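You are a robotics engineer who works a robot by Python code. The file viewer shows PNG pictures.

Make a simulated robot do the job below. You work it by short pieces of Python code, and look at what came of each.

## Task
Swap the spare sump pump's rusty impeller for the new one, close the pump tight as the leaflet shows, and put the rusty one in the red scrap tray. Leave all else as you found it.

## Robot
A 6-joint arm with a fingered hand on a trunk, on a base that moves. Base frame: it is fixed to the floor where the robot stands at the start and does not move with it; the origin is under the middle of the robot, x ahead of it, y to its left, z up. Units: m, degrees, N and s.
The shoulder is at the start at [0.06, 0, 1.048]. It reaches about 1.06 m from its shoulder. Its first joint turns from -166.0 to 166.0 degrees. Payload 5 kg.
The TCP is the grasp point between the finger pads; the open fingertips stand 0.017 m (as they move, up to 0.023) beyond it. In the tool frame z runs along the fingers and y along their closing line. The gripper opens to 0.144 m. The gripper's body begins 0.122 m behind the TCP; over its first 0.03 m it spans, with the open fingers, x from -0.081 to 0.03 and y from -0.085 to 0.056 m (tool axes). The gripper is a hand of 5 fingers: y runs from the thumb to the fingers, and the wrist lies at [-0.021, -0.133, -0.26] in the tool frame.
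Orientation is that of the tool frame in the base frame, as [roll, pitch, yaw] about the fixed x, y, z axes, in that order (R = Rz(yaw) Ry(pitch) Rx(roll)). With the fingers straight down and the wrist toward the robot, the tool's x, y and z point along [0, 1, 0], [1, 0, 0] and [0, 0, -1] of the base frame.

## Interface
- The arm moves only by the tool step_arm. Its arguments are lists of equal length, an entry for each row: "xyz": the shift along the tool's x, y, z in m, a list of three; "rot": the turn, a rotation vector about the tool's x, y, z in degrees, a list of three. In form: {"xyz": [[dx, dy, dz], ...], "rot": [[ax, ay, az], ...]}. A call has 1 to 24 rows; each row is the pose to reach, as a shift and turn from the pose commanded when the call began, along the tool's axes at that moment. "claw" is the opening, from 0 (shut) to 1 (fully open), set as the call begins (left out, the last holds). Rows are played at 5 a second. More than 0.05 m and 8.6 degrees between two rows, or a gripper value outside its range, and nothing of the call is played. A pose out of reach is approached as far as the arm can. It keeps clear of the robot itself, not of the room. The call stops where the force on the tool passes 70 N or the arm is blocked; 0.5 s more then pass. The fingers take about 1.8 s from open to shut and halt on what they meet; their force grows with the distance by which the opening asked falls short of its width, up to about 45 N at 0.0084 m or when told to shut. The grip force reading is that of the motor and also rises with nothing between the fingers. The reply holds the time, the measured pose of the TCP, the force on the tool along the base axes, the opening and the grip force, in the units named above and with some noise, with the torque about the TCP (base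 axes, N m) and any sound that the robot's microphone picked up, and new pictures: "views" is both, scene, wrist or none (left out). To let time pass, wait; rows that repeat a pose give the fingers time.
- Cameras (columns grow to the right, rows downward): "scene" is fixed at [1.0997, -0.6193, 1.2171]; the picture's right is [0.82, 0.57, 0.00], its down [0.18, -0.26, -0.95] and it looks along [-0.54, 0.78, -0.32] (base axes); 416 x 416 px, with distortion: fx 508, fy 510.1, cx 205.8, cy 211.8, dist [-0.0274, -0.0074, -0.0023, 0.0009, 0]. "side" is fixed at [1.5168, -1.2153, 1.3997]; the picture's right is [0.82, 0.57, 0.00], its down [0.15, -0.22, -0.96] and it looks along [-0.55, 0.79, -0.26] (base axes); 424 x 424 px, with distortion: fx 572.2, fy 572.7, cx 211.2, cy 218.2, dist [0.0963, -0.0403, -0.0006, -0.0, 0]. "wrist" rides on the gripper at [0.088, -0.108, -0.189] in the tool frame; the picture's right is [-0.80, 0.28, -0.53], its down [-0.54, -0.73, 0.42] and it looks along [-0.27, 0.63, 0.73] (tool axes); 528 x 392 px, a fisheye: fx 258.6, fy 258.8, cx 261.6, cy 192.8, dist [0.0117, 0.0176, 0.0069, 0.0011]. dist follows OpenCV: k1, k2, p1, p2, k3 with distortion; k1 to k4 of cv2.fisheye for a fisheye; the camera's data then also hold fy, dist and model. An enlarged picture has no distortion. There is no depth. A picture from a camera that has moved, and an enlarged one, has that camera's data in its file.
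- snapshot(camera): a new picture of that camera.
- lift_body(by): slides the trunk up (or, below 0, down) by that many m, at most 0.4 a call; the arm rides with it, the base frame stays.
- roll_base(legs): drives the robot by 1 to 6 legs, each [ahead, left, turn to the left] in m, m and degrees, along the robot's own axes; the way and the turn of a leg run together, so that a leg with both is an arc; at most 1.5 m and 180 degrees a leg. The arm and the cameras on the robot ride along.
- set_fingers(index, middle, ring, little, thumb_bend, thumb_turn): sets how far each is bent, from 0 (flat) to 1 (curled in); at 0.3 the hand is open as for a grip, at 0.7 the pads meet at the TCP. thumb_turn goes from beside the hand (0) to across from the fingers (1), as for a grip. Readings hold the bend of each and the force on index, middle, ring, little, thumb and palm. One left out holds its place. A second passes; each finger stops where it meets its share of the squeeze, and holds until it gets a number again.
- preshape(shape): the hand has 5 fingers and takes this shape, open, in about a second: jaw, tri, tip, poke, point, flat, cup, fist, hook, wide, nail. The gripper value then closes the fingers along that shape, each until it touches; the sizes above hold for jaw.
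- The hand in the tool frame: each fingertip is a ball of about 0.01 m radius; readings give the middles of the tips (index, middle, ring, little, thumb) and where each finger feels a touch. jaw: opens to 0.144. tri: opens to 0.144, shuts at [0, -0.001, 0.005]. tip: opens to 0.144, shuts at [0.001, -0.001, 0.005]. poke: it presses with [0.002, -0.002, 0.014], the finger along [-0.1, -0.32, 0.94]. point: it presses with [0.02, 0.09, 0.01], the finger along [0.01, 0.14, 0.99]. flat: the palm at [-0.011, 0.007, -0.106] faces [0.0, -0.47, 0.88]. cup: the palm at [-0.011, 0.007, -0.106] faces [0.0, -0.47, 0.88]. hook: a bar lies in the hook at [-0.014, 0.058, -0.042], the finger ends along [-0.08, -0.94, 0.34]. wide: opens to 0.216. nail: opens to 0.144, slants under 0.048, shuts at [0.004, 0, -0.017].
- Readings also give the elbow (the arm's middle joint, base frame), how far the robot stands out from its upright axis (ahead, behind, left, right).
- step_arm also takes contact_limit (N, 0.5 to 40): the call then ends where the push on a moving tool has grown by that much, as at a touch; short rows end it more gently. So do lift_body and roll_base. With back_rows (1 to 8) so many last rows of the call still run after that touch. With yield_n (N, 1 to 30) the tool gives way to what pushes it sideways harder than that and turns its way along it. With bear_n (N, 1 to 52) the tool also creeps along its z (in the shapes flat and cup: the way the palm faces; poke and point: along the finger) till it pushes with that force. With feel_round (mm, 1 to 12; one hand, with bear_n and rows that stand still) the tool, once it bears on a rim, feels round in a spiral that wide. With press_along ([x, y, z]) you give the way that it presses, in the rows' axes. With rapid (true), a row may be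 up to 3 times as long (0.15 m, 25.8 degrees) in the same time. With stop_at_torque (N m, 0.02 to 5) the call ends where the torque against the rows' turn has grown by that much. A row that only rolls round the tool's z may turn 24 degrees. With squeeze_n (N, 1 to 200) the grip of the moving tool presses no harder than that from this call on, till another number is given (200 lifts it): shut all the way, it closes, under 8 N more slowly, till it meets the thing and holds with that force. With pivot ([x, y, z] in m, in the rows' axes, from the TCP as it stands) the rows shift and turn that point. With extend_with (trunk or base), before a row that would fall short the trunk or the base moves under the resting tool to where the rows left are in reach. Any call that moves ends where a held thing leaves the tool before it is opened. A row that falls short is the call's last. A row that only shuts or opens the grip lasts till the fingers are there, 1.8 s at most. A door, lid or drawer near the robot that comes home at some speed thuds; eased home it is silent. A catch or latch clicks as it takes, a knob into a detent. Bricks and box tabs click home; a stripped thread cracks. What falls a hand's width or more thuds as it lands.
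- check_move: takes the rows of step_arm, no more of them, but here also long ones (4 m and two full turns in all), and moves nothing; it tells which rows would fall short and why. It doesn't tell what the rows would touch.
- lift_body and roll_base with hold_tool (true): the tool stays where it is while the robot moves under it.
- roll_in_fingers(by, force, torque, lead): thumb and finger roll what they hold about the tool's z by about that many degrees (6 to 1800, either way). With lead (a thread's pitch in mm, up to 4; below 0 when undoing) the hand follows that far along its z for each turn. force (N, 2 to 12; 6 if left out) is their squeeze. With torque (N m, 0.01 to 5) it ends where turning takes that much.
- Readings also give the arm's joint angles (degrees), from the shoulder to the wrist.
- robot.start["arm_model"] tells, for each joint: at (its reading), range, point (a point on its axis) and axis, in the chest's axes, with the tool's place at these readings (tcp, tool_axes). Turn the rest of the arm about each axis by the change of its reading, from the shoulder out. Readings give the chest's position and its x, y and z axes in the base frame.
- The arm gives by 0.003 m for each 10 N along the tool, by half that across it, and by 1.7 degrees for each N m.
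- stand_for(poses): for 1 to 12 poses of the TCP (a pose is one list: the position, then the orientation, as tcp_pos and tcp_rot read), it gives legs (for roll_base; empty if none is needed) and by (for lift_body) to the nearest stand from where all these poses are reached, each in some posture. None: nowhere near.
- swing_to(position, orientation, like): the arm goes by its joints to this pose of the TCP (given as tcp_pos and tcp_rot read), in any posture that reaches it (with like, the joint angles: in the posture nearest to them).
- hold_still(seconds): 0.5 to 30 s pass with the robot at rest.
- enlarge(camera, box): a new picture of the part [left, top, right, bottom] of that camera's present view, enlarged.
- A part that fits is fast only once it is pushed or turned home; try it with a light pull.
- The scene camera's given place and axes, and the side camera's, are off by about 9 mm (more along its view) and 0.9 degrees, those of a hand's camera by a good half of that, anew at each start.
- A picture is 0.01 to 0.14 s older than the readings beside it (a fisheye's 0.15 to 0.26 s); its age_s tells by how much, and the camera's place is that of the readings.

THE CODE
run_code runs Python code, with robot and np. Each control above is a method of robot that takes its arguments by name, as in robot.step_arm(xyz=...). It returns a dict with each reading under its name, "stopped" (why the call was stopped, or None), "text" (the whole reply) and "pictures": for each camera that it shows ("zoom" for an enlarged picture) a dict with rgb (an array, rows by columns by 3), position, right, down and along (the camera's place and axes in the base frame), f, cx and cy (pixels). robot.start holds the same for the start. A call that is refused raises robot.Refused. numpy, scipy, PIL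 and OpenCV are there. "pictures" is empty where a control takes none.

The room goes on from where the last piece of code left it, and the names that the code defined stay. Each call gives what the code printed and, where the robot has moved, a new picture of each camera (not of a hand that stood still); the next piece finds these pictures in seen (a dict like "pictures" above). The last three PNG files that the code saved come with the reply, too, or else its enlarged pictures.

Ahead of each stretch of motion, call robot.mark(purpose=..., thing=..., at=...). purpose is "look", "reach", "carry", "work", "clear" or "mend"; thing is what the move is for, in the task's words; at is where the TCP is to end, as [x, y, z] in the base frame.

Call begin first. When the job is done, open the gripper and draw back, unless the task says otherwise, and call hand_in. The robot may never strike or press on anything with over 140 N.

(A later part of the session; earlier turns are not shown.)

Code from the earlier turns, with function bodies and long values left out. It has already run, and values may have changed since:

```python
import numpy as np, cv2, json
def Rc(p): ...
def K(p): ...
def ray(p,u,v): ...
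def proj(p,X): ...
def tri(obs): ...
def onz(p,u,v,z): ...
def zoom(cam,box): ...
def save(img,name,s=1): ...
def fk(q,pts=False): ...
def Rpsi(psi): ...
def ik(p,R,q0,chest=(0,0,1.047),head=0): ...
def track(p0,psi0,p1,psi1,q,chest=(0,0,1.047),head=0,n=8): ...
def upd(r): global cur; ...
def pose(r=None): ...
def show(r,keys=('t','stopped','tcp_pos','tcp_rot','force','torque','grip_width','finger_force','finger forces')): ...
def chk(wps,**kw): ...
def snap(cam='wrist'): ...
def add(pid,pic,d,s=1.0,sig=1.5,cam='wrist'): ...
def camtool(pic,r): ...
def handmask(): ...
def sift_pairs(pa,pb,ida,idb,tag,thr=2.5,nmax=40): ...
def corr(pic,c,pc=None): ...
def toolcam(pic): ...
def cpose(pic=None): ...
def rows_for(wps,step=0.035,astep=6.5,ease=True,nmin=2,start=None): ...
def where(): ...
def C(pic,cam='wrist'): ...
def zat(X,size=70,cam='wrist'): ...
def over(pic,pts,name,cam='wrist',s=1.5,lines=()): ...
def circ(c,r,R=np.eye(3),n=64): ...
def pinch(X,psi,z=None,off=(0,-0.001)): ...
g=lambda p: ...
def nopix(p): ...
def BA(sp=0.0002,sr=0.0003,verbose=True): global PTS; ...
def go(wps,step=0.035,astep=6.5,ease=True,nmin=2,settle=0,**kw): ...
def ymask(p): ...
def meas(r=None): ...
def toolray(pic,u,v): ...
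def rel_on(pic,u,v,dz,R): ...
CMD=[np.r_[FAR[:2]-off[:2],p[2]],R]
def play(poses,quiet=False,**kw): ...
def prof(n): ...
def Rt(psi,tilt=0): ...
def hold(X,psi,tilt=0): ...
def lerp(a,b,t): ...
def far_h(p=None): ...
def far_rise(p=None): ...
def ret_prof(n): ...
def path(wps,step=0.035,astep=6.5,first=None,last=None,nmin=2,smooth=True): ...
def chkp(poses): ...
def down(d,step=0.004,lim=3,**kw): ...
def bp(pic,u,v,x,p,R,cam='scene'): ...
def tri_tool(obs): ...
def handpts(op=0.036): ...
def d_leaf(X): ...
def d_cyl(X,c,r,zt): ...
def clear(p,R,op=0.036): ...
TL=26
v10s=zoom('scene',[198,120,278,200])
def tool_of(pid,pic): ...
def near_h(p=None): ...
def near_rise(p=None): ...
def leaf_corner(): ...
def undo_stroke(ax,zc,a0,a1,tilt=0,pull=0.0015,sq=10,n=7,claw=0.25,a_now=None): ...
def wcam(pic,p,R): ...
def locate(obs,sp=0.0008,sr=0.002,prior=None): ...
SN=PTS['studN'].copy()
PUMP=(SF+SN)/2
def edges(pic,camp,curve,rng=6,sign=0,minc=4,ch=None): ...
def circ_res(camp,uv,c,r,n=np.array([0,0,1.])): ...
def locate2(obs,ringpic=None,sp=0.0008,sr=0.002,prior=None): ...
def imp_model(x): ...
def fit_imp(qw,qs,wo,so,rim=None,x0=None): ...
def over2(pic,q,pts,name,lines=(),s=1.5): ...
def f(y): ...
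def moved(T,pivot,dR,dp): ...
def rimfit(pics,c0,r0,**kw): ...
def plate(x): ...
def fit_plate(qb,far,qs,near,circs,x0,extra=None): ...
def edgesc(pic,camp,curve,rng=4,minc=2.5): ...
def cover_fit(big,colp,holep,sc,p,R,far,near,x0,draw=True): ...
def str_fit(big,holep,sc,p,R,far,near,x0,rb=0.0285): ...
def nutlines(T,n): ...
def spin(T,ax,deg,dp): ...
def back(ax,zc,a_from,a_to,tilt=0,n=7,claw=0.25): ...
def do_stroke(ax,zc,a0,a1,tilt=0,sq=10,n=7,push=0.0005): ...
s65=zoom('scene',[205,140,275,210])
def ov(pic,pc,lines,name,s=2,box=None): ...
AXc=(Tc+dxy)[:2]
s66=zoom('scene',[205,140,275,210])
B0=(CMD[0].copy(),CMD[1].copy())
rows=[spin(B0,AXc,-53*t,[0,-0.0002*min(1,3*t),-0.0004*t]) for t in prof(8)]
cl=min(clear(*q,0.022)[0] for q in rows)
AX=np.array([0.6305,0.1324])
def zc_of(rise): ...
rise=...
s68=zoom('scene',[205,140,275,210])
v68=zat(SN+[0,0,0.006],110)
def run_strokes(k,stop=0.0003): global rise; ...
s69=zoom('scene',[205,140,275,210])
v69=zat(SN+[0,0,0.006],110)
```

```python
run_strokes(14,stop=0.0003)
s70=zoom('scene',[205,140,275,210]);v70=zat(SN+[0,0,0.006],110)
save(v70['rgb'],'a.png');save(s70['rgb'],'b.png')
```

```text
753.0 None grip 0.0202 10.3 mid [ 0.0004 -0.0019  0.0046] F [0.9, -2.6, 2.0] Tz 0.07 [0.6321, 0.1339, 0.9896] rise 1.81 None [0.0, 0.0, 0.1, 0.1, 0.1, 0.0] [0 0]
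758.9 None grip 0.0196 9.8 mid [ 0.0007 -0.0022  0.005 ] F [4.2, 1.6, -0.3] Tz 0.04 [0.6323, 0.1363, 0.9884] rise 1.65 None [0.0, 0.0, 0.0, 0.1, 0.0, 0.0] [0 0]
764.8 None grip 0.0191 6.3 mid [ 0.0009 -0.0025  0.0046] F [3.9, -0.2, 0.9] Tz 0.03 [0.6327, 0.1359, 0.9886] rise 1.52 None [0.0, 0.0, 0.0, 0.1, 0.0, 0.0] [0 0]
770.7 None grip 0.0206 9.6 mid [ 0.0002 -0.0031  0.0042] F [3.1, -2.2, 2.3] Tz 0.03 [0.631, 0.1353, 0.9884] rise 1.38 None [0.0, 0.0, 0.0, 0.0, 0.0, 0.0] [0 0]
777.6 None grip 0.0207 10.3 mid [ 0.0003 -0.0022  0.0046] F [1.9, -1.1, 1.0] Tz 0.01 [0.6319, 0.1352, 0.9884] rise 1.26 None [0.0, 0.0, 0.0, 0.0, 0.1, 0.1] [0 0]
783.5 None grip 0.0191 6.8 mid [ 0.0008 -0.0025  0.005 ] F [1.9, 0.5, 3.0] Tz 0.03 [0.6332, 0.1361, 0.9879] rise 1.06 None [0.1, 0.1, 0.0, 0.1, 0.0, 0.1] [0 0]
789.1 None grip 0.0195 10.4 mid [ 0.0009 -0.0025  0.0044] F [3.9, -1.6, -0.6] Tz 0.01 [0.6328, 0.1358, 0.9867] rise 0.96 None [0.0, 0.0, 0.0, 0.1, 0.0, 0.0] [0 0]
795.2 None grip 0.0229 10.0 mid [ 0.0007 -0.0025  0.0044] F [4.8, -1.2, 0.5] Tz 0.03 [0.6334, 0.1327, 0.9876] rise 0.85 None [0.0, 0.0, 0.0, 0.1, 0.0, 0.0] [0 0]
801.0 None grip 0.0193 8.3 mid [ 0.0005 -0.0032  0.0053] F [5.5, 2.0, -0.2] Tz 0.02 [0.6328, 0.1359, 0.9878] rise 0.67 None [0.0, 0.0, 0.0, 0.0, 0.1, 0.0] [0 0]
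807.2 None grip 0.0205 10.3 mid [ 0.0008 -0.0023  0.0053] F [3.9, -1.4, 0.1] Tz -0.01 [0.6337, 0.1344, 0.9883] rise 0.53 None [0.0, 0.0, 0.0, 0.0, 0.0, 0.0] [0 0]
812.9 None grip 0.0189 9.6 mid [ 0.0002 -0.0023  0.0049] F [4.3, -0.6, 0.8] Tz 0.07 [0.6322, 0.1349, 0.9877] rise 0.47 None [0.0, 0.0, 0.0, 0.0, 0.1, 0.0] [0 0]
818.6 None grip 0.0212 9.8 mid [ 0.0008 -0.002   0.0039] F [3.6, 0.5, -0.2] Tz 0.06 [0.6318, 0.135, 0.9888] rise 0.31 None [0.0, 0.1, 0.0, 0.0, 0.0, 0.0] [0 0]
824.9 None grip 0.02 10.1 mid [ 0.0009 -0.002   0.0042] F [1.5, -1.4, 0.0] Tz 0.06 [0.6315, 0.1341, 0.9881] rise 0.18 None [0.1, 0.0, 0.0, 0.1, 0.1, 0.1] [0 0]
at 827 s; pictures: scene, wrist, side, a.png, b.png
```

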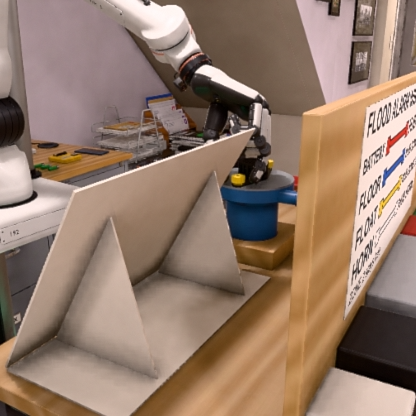

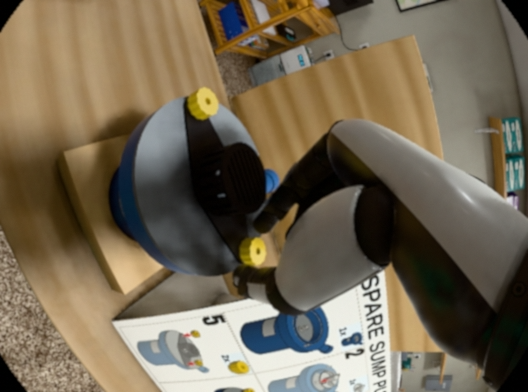

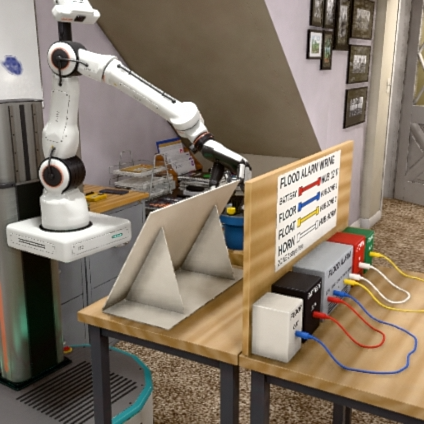

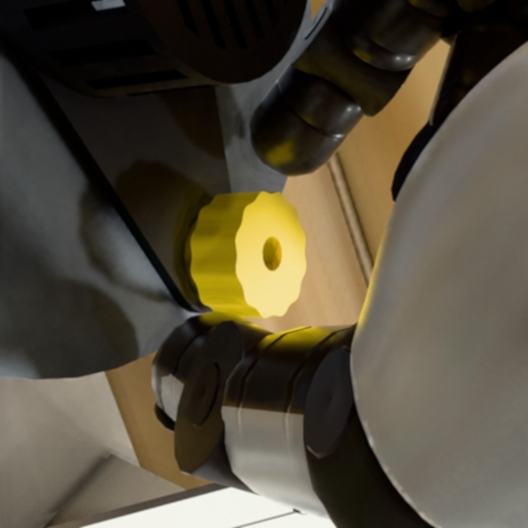

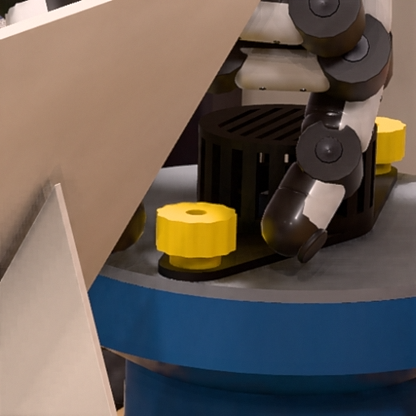

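```python
def shift(a,b,box,m=8):
    g=cv2.cvtColor(a['rgb'],cv2.COLOR_RGB2GRAY).astype(np.float32);g0=cv2.cvtColor(b['rgb'],cv2.COLOR_RGB2GRAY).astype(np.float32)
    l,t,r_,b_=box
    mm=cv2.matchTemplate(g[t-m:b_+m,l-m:r_+m],g0[t:b_,l:r_],cv2.TM_CCOEFF_NORMED);_,v,_,(x,y)=cv2.minMaxLoc(mm)
    def sub(a,b,c): return 0.5*(a-c)/(a-2*b+c)
    try: return round(x-m+sub(*mm[y,x-1:x+2]),2),round(y-m+sub(*mm[y-1:y+2,x]),2),round(v,2)
    except Exception: return x-m,y-m,v
for nm,s_ in [('66',s66),('68',s68),('69',s69),('70',s70)]:
    print(nm,'plate tip',shift(s_,s65,[150,262,185,285]),'far nut',shift(s_,s65,[380,110,407,170]),'body',shift(s_,s65,[112,340,160,400]),'leaf',shift(s_,s65,[30,170,80,220]))
s71=zoom('scene',[200,140,330,270])
print([near_rise() for i in range(3)])
```

```text
66 plate tip (np.float32(-0.1), np.float32(-0.02), 0.98) far nut (np.float32(0.05), np.float32(-0.02), 1.0) body (np.float32(0.04), np.float32(0.03), 0.99) leaf (np.float32(0.02), np.float32(0.02), 1.0)
68 plate tip (np.float32(0.64), np.float32(0.06), 0.93) far nut (np.float32(0.12), np.float32(-0.03), 1.0) body (np.float32(0.04), np.float32(0.09), 0.97) leaf (np.float32(-0.0), np.float32(0.0), 1.0)
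69 plate tip (np.float32(0.66), np.float32(0.17), 0.92) far nut (np.float32(0.23), np.float32(-0.02), 0.99) body (np.float32(-0.02), np.float32(0.06), 0.96) leaf (np.float32(-0.04), np.float32(0.0), 1.0)
70 plate tip (np.float32(-0.7), np.float32(-0.02), 0.86) far nut (np.float32(0.47), np.float32(-0.05), 0.99) body (np.float32(-0.1), np.float32(0.08), 0.94) leaf (np.float32(-0.04), np.float32(0.0), 1.0)
[np.float64(0.00017696390363185354), np.float64(0.00017772667907854772), np.float64(0.00017696390363185354)]
at 827 s; pictures: 1003_zoom.png, 1004_zoom.png, 1005_zoom.png
```

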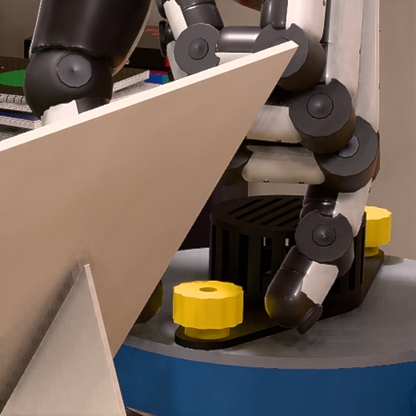

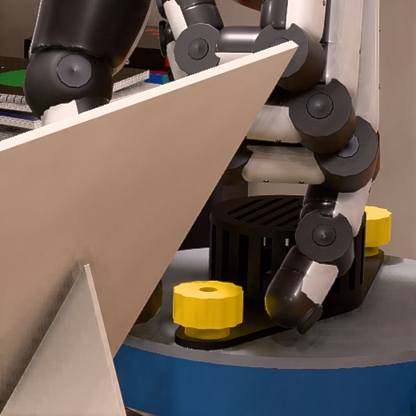

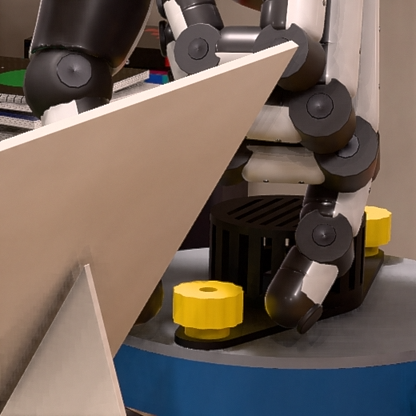

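```python
robot.mark(purpose='work',thing='second yellow nut: tighten it',at=CMD[0].round(4).tolist())
def slow_stroke(sq,lim,a1=-20,n=12,dx=0.0004):
    r=play([tuple(CMD)],claw=0,squeeze_n=sq,quiet=True)
    if r['finger_force']<0.8*sq: r=play([tuple(CMD)],quiet=True)
    print('grip',r['grip_width'],r['finger_force'],r['force'],r['torque'])
    zc=zc_of(0)
    rows=[hold([AX[0]+dx*t,AX[1],zc-0.0001*t],34+(a1-34)*t,TL) for t in prof(n)]
    r=play(rows+[rows[-1]]*2,stop_at_torque=lim)
    return r
r=slow_stroke(14,0.15)
print(r['text'][:900])
v71=zat(SN+[0,0,0.006],110);s71=zoom('scene',[205,140,275,210]);print(near_rise())
save(v71['rgb'],'a.png');save(s71['rgb'],'b.png')
```

```text
grip 0.0194 13.8 [1.1, -1.0, -1.1] [0.03, -0.01, 0.0]
t: 831.5 | stopped: None | tcp_pos: [0.6317, 0.135, 0.987] | tcp_rot: [179.7, 26.0, 69.9] | force: [2.0, -0.9, -0.1] | mean force: [2.39, -1.37, 0.38] | torque: [0.02, -0.06, 0.07] | grip_width: 0.0193 | finger_force: 13.6 | finger forces: [15.5, 0.1, 0.0, 0.0, 12.0, 0.0]
t: 831.5
tcp_pos: [0.6317, 0.135, 0.987]
tcp_rot: [179.7, 26.0, 69.9]
force: [2.0, -0.9, -0.1]
mean force: [2.39, -1.37, 0.38]
torque: [0.02, -0.06, 0.07]
grip_width: 0.0193
finger_force: 13.6
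shape: tip
bend: [0.65, 1.0, 1.0, 1.0, 0.64, 1.0]
finger forces: [15.5, 0.1, 0.0, 0.0, 12.0, 0.0]
fingertips: [[0.0026, 0.0181, 0.0058], [-0.0119, -0.0036, -0.0829], [-0.0359, -0.0054, -0.0927], [-0.0522, -0.0081, -0.0999], [-0.0003, -0.0222, 0.004]]
touch: [[0.0012, 0.0109, 0.0064], -, -, -, [-0.0005, -0.0133, 0.0036]]
joint angles: [-29.4, 20.1, 0.0, 94.5, -70.7, 77.3, 40.3]
elbow: [0.1977, 0.079, 1.3675]
joints allow a turn about the tool's z of: [80.0, -140.0]
trunk travel left (down, up): [-0.457, 0.133]
robot x, y, heading: [0.0001, 0.0023, -0.1]
stands out: [0.71, 0.319, 0.355, 0.319]
chest position: [0.0011, 0.0014, 1.0472]
chest axes: [[1.0, 0.0, -0.0013], [0.0, 1.0, -0.001], [0.0013, 0.00
0.00013857087281516996
at 832 s; pictures: scene, wrist, side, a.png, b.png
```

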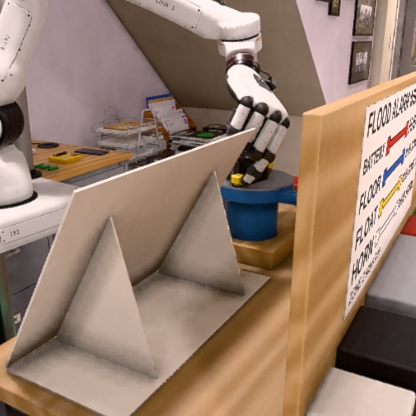

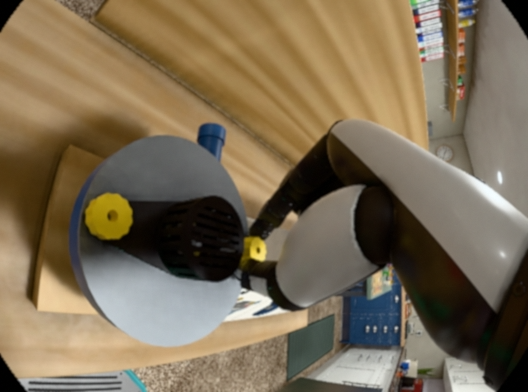

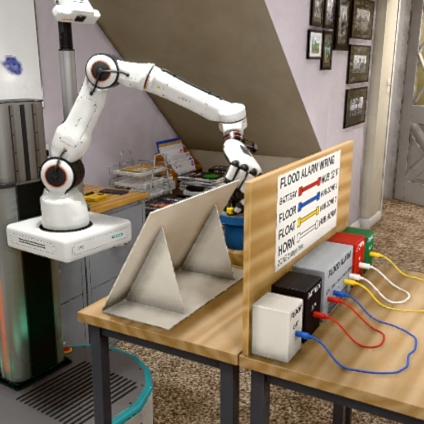

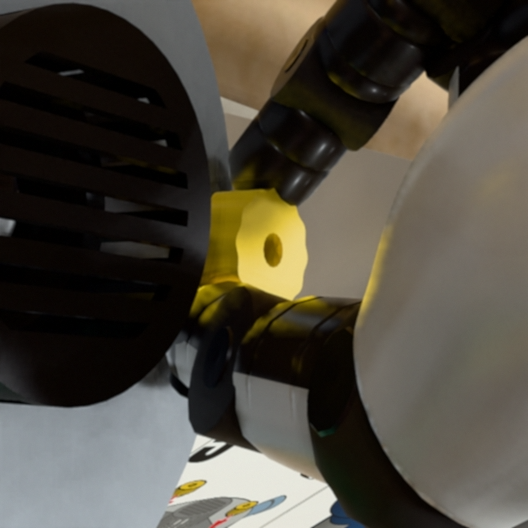

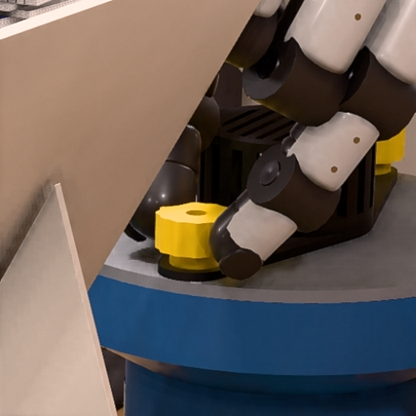

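```python
r=back(AX,zc_of(0),-20,34,TL,n=9,claw=0.24)
print(near_rise(),leaf_corner())
s72=zoom('scene',[205,140,275,210]);v72=zat(SN+[0,0,0.006],110)
def crop(pic,box,s=4): 
    l,t,r_,b=box;return cv2.resize(np.ascontiguousarray(pic['rgb'][t:b,l:r_]),None,fx=s,fy=s,interpolation=cv2.INTER_CUBIC)
save(np.hstack([crop(s70,[150,195,245,285]),crop(s72,[150,195,245,285])]),'a.png')
save(np.hstack([crop(v70,[180,180,320,330],3),crop(v72,[180,180,320,330],3)]),'b.png')
```

```text
0.0001228068469169317 [0 0]
at 834 s; pictures: scene, wrist, side, a.png, b.png
```

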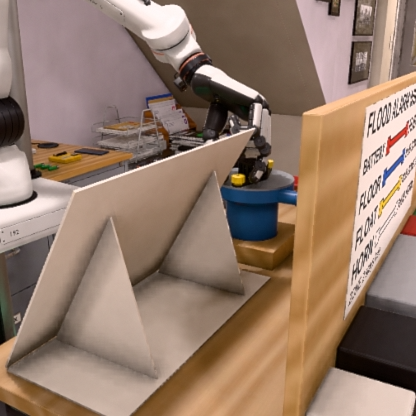

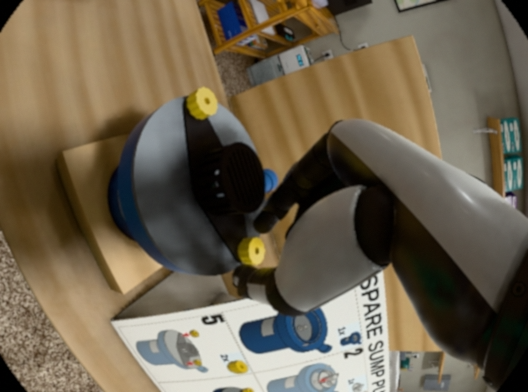

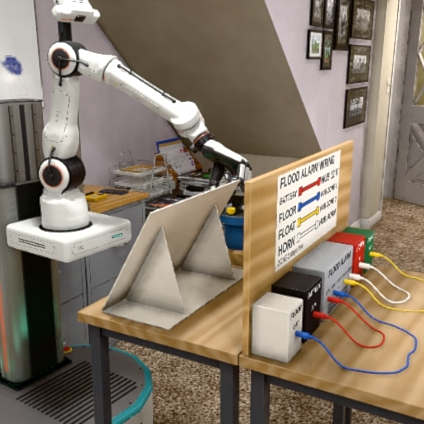

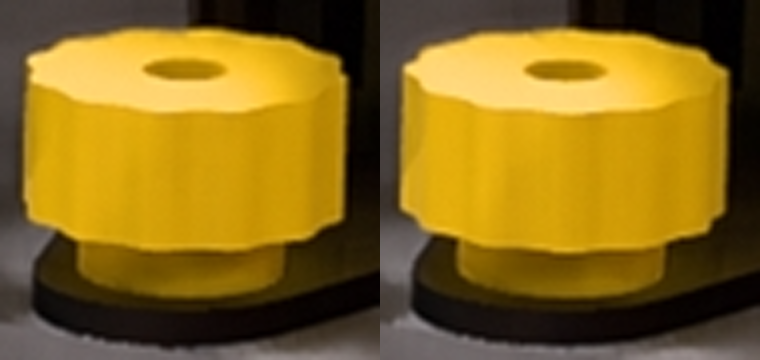

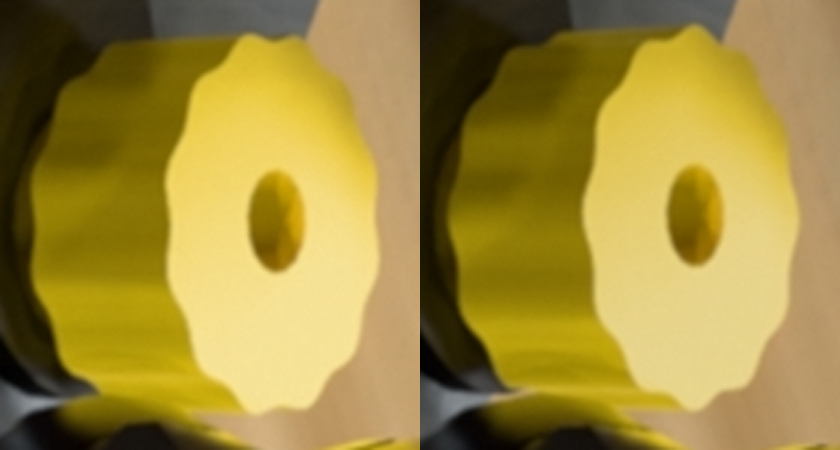

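```python
r=slow_stroke(24,0.17,a1=-6,n=12,dx=0.0003)
print(np.array(r['fingertips'])[[0,4]], [l for l in r['text'].split('\n') if 'sound' in l.lower() or 'hear' in l.lower()])
s73=zoom('scene',[205,140,275,210]);v73=zat(SN+[0,0,0.006],110)
print(near_rise())
save(np.hstack([crop(s72,[150,195,245,285]),crop(s73,[150,195,245,285])]),'a.png')
save(v73['rgb'],'b.png')
```

```text
grip 0.0187 11.2 [-1.2, 1.5, 0.4] [-0.01, -0.03, 0.01]
t: 839.4 | stopped: None | tcp_pos: [0.6319, 0.1359, 0.9892] | tcp_rot: [179.8, 26.0, 84.0] | force: [0.3, -3.4, 2.5] | mean force: [0.47, -2.42, 1.99] | torque: [0.02, -0.09, 0.11] | grip_width: 0.0181 | finger_force: 24.7 | finger forces: [23.0, 0.0, 0.0, 0.0, 22.6, 0.1]
[[ 0.0033  0.0175  0.0055]
 [-0.0008 -0.0221  0.0042]] []
-5.6699641537222245e-05
at 839 s; pictures: scene, wrist, side, a.png, b.png
```

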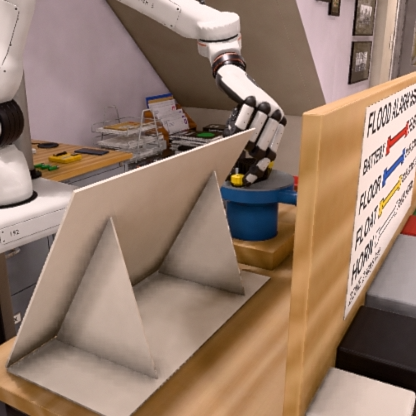

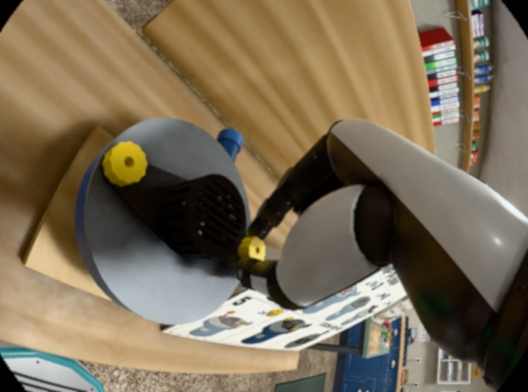

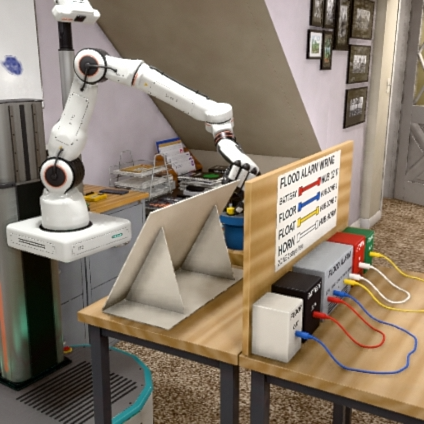

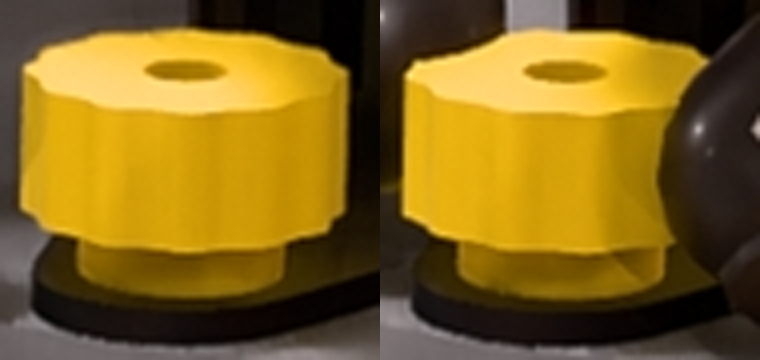

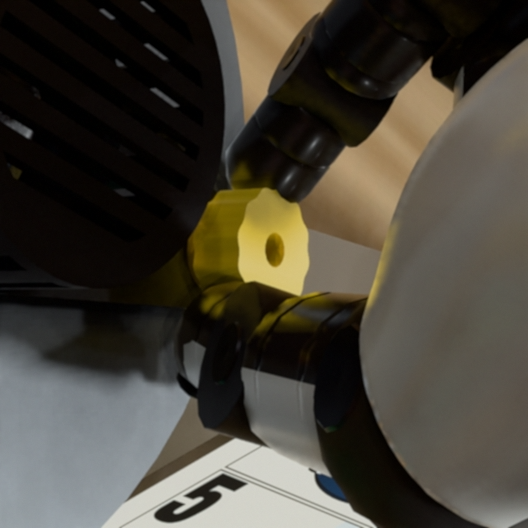

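```python
def hole(pic):
    g=pic['rgb'][204:221,182:211].astype(float);g=g[...,0]+g[...,1]
    # dark hole against the bright top
    bg=np.percentile(g,75);w=np.clip((bg-25-g)/(40),0,1);w[:3]=0;w[-2:]=0
    yy,xx=np.mgrid[0:g.shape[0],0:g.shape[1]];m=((xx-14.5)/12.5)**2+((yy-8.5)/4.5)**2<1;w=w*m
    return round((w*xx).sum()/w.sum()+182,2),round((w*yy).sum()/w.sum()+204,2),round(w.sum())
for nm,s_ in [('70',s70),('71',s71),('72',s72),('73',s73)]:
    print(nm,hole(s_),shift(s_,s72,[182,206,210,219],3),'hub',shift(s_,s72,[165,256,200,272],3),'plate',shift(s_,s72,[155,270,190,284],3))
sA=zoom('scene',[215,152,285,222])
save(np.hstack([crop(s_,[150,195,245,285],3) for s_ in (s70,s71,s72,s73)]),'a.png')
```

```text
70 (np.float64(195.89), np.float64(211.8), 99) (np.float32(-0.08), np.float32(-0.19), 0.98) hub (np.float32(0.16), np.float32(-0.25), 0.96) plate (np.float32(0.05), np.float32(0.03), 0.99)
71 (np.float64(196.54), np.float64(212.38), 106) (np.float32(0.05), np.float32(0.19), 0.97) hub (np.float32(-0.24), np.float32(0.14), 0.98) plate (np.float32(0.08), np.float32(0.19), 0.97)
72 (np.float64(195.89), np.float64(212.15), 97) (np.float32(-0.0), np.float32(0.01), 1.0) hub (np.float32(-0.0), np.float32(-0.03), 1.0) plate (np.float32(-0.0), np.float32(0.02), 1.0)
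73 (np.float64(196.53), np.float64(212.51), 107) (np.float32(-0.12), np.float32(0.37), 0.93) hub (np.float32(0.07), np.float32(0.23), 0.97) plate (np.float32(-0.15), np.float32(0.24), 0.97)
at 839 s; pictures: a.png
```

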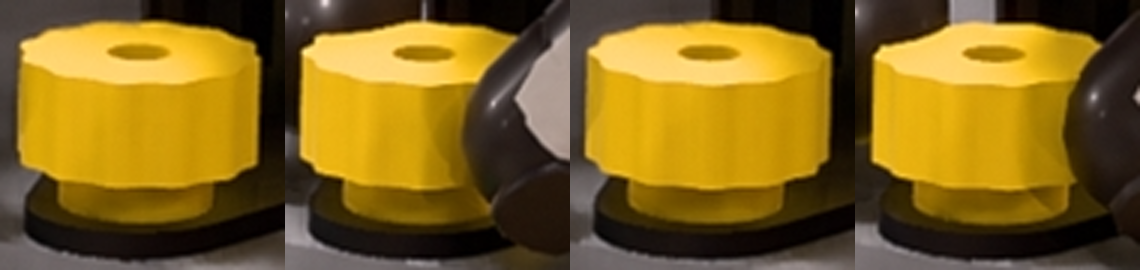

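```python
robot.mark(purpose='clear',thing='second yellow nut',at=hold([*AX,0.9900],-2,TL)[0].round(4).tolist())
r=play([hold([AX[0]+0.0002,AX[1],0.9850],-5,TL),hold([*AX,0.9853],-3,TL),hold([*AX,0.9860],-2,TL)],claw=0.26)
sB=zoom('scene',[198,120,278,200])
print('hole',shift(sB,v10s,[194,282,220,295],4),'hub',shift(sB,v10s,[180,326,212,342],4),'plate',shift(sB,v10s,[170,338,200,352],4),'leaf',shift(sB,v10s,[48,258,122,322],4))
save(np.hstack([crop(s_,[160,270,250,360],5) for s_ in (v10s,sB)]),'a.png')
```

```text
t: 841.0 | stopped: None | tcp_pos: [0.6309, 0.136, 0.9889] | tcp_rot: [-179.8, 25.9, 87.9] | force: [0.3, -0.1, 0.8] | mean force: None | torque: [-0.01, 0.02, 0.01] | grip_width: 0.038 | finger_force: 0.1 | finger forces: [0.0, 0.1, 0.0, 0.1, 0.0, 0.0]
hole (np.float32(-0.78), np.float32(0.03), 0.97) hub (np.float32(-0.75), np.float32(-0.06), 0.98) plate (np.float32(-2.75), np.float32(-0.06), 0.98) leaf (np.float32(0.02), np.float32(0.06), 1.0)
at 841 s; pictures: scene, wrist, side, a.png
```

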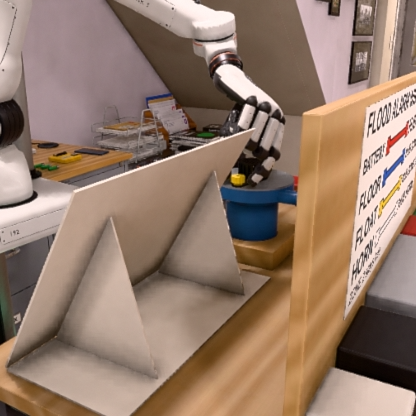

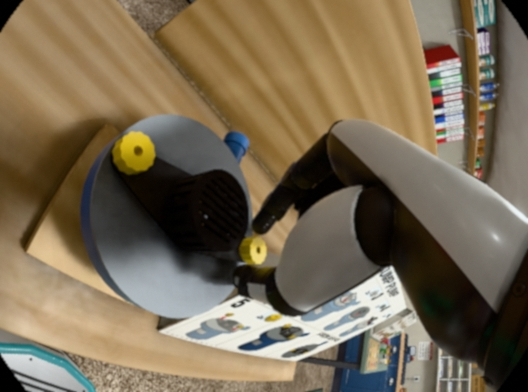

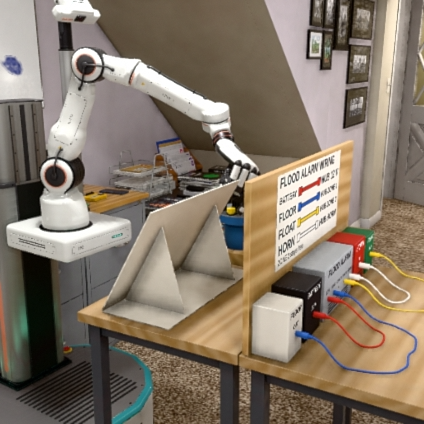

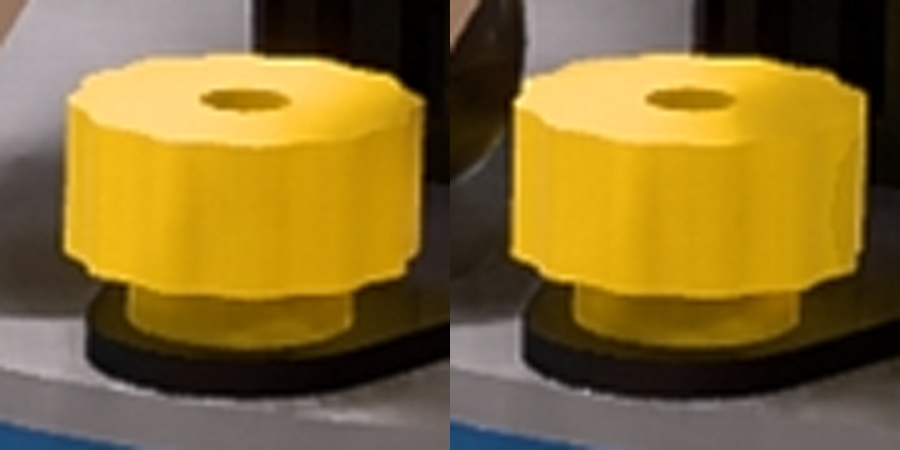

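```python
wps=[(*hold([*AX,1.010],2,TL),0.012),(*hold([0.622,0.145,1.05],6,TL),0.025),(*hold([0.55,0.24,1.13],10,20),0.035)]
P=path(wps)
cl=np.array([clear(p_,R_,0.04) for p_,R_ in P]);print(cl.round(3).tolist())
if cl[:,0].min()>0.006 and cl[:,1].min()>0.003:
    robot.mark(purpose='clear',thing='closed sump pump',at=P[-1][0].round(4).tolist())
    r=play(P+[P[-1]],claw=0.3)
    print(leaf_corner())
    f1=zat(np.r_[PUMP,0.98],130);f2=zoom('scene',[205,135,310,240]);f0=snap('wrist')
    save(f1['rgb'],'a.png');save(f2['rgb'],'b.png')
```

```text
[[0.015, 0.025, 0.009], [0.017, 0.029, 0.02], [0.022, 0.034, 0.034], [0.035, 0.039, 0.055], [0.057, 0.047, 0.075], [0.084, 0.06, 0.092], [0.113, 0.077, 0.11], [0.142, 0.095, 0.127], [0.166, 0.11, 0.141], [0.176, 0.118, 0.147]]
t: 843.6 | stopped: None | tcp_pos: [0.5505, 0.2429, 1.1321] | tcp_rot: [-179.9, 20.3, 99.8] | force: [0.0, 0.3, -0.6] | mean force: None | torque: [0.02, -0.01, 0.0] | grip_width: 0.0428 | finger_force: 0.1 | finger forces: [0.0, 0.0, 0.1, 0.1, 0.1, 0.0]
[0 0]
Traceback (most recent call last):
  File "code116", line 8, in <module>
    f1=zat(np.r_[PUMP,0.98],130);f2=zoom('scene',[205,135,310,240]);f0=snap('wrist')
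  File "code17", line 30, in zat
    pic=snap(cam);u,v=proj(C(pic,cam),X)[0];h,w=pic['rgb'].shape[:2]
                      ~~~~^^^^^^^^^^^^^^
  File "code4", line 15, in proj
    X=np.atleast_2d(np.array(X,float)); c=(X-np.array(p['position']))@Rc(p)
                                           ~^~~~~~~~~~~~~~~~~~~~~~~~
ValueError: operands could not be broadcast together with shapes (1,4) (3,)
at 844 s; pictures: scene, wrist, side, 1033_zoom.png
```

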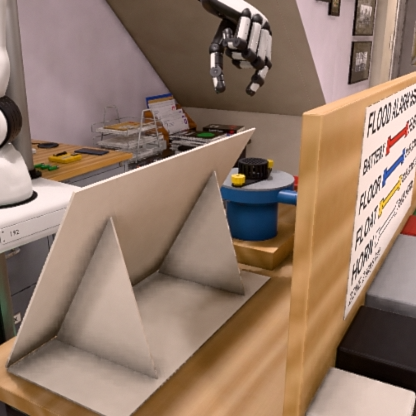

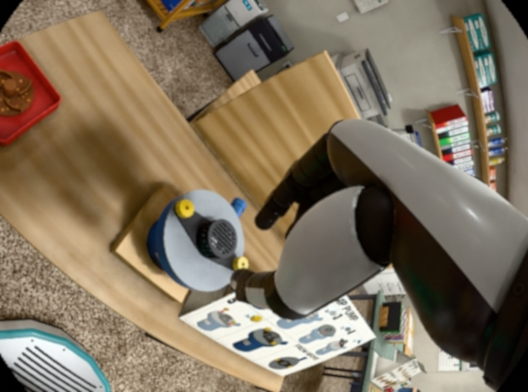

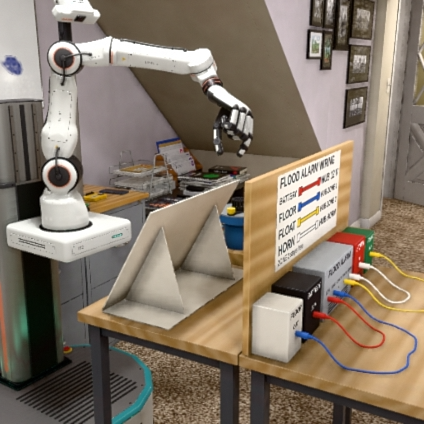

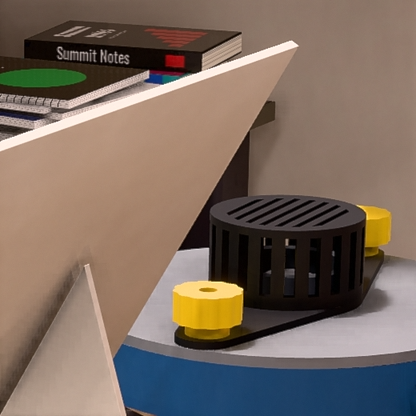

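```python
f1=zoom('wrist',[135,170,275,310]);f2=zoom('wrist',[0,30,120,150]);f3=zoom('wrist',[175,215,385,392]);f4=zoom('scene',[205,135,310,240])
fB=zoom('scene',[198,120,278,200])
print('near hole',shift(fB,v10s,[194,282,220,295],4),'far nut',shift(fB,v10s,[362,200,396,252],4),'strainer',shift(fB,v10s,[215,190,350,235],6),'rim',shift(fB,v10s,[150,345,380,400],4))
save(np.hstack([f1['rgb'],f2['rgb']]),'a.png');save(f3['rgb'],'b.png');save(np.hstack([v10s['rgb'],fB['rgb'],f4['rgb']]),'c.png')
```

```text
near hole (np.float32(-1.06), np.float32(-0.0), 0.98) far nut (np.float32(-2.03), np.float32(0.46), 0.9) strainer (-6, 3, -0.01668960601091385) rim (-4, -1, 0.6965440511703491)
at 844 s; pictures: a.png, b.png, c.png
```

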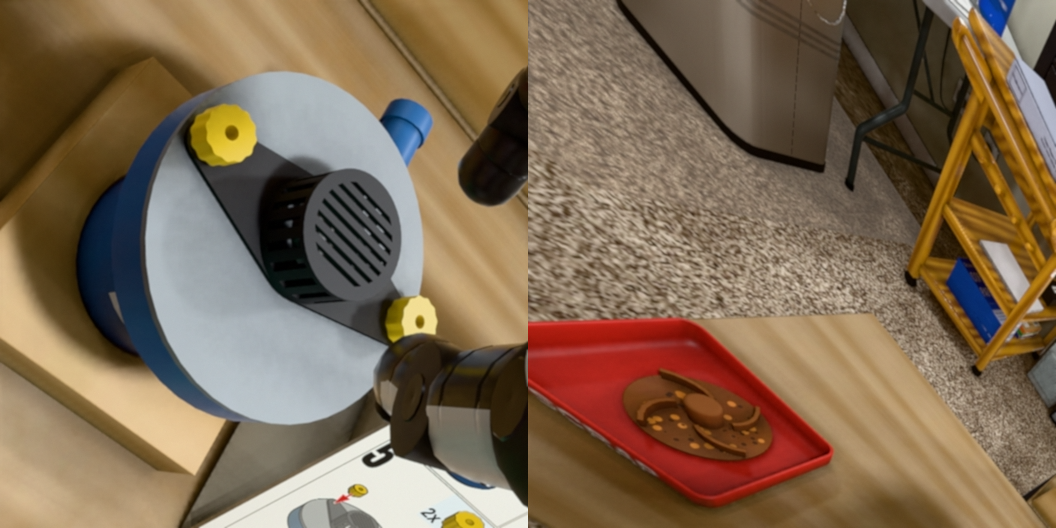

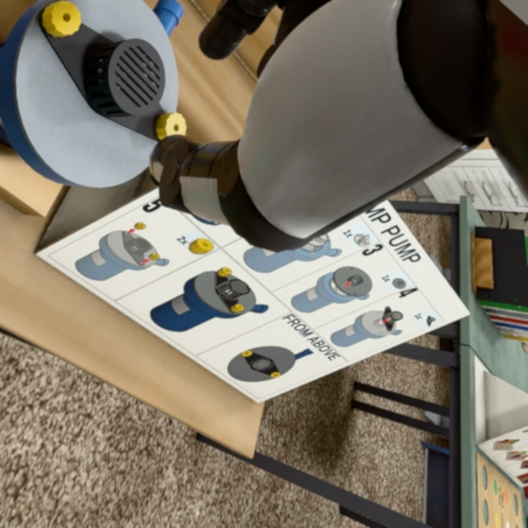

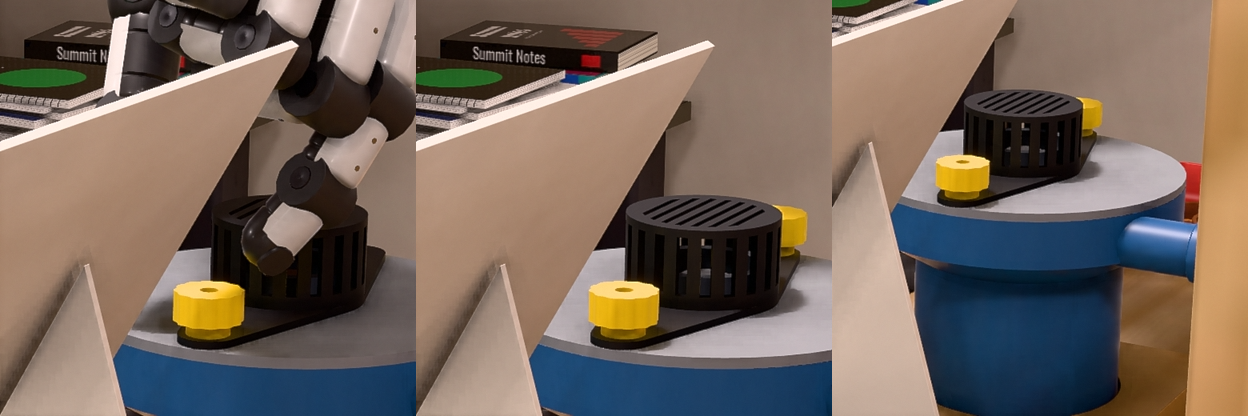

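```python
print('far',far_rise(),'near',near_rise(),'leaflet',leaf_corner())
s0=robot.start['pictures']['scene']['rgb'];s1=snap('scene')['rgb']
t0=robot.start['pictures']['side']['rgb'] if 'side' in robot.start['pictures'] else None
ims=[s0,s1]
save(np.hstack(ims),'a.png')
if t0 is not None: save(np.hstack([t0,snap('side')['rgb']]),'b.png')
```

```text
far 0.0001483819208165786 near -4.652930224804083e-05 leaflet [0 0]
at 844 s; pictures: a.png, b.png
```

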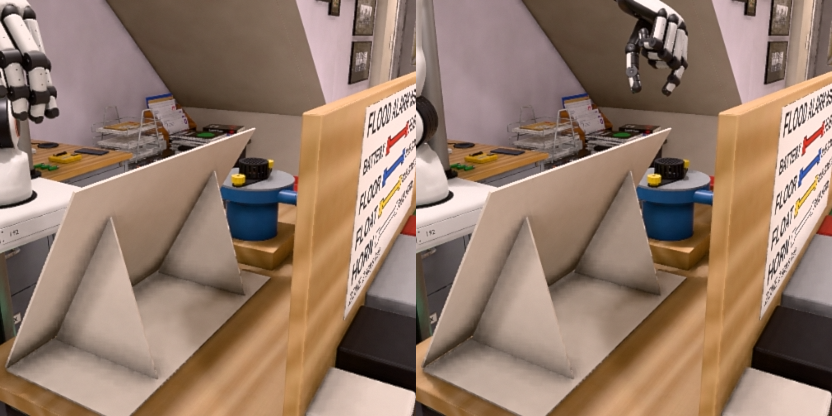

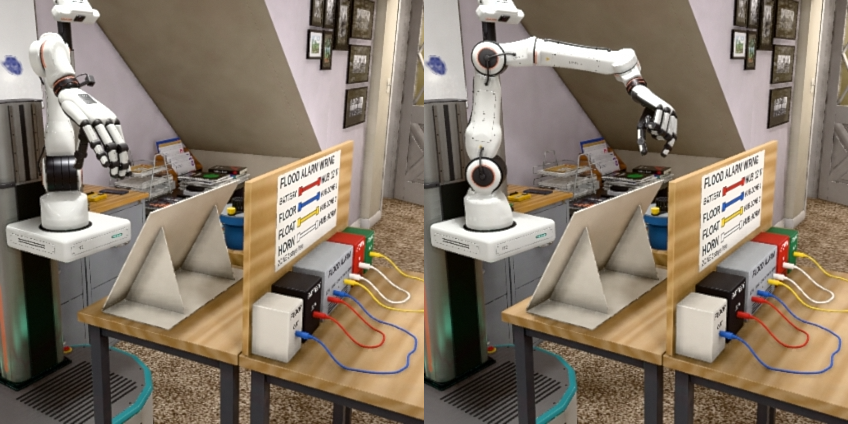

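```python
sN=zoom('scene',[205,140,275,210])
print('vs just after tightening',shift(sN,s65,[380,110,407,170]),shift(sN,s65,[380,110,407,135]),shift(sN,s65,[380,150,407,178]))
print([round(far_rise()*1000,3) for i in range(3)])
cands=[k for k,v in globals().items() if isinstance(v,dict) and 'rgb' in v and 'position' in v and np.linalg.norm(np.array(v['position'])-[1.0997,-0.6193,1.2171])<0.01]
print([(k,round(globals()[k]['f'])) for k in cands])
save(np.hstack([crop(s_,[360,100,416,190],6) for s_ in (s65,sN)]),'a.png')
```

```text
vs just after tightening (np.float32(0.39), np.float32(0.15), 0.9) (np.float32(0.25), np.float32(0.33), 0.92) (np.float32(0.41), np.float32(0.02), 0.99)
[np.float64(0.142), np.float64(0.138), np.float64(0.141)]
[('zs', 2639), ('Sc', 508), ('q', 3019), ('zs1', 1619), ('v2s', 1755), ('pic', 3019), ('v3s', 2639), ('v4s', 2639), ('v5s', 2639), ('v6s', 2639), ('v7s', 2639), ('v10s', 2639), ('v11s', 2639), ('v12s', 2639), ('v13s', 3019), ('v16s', 2112), ('v17s', 2347), ('v18s', 2347), ('v20s', 2780), ('v23s', 2780), ('v24s', 2347), ('v25s', 2780), ('v27s', 2780), ('v28s', 2780), ('v29s', 2780), ('v30s', 3019), ('v31s', 3019), ('v35s', 2780), ('qs', 3015), ('v36s', 2780), ('v37s', 2780), ('v38s', 2780), ('v41s', 2780), ('v42s', 2780), ('v43s', 2780), ('v44s', 2780), ('v47s', 2780), ('v48s', 2780), ('v49s', 2780), ('v50s', 2780), ('v53s', 3015), ('v54s', 2639), ('v55s', 2639), ('v56s', 2639), ('v62s', 2780), ('s65', 3019), ('s66', 3019), ('s67', 3019), ('s68', 3019), ('s69', 3019), ('s70', 3019), ('s_', 3019), ('s71', 3019), ('s72', 3019), ('s73', 3019), ('sA', 3015), ('sB', 2639), ('f4', 2011), ('fB', 2639), ('sN', 3019)]
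at 844 s; pictures: a.png
```

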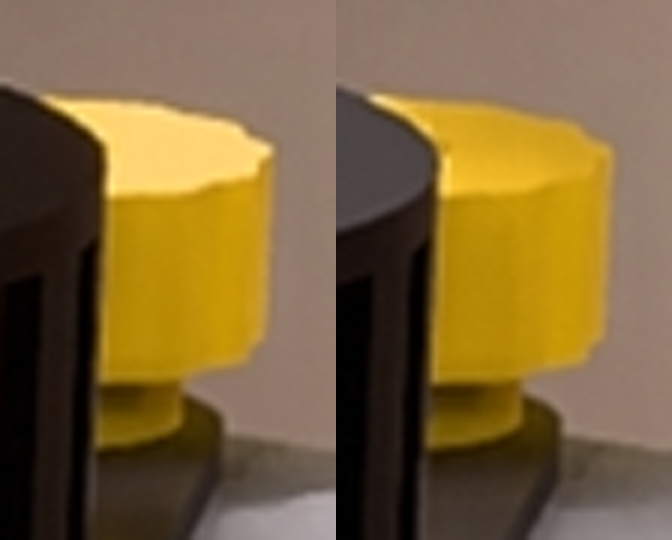

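Request:
hand_in()

```text
Handed in.
```

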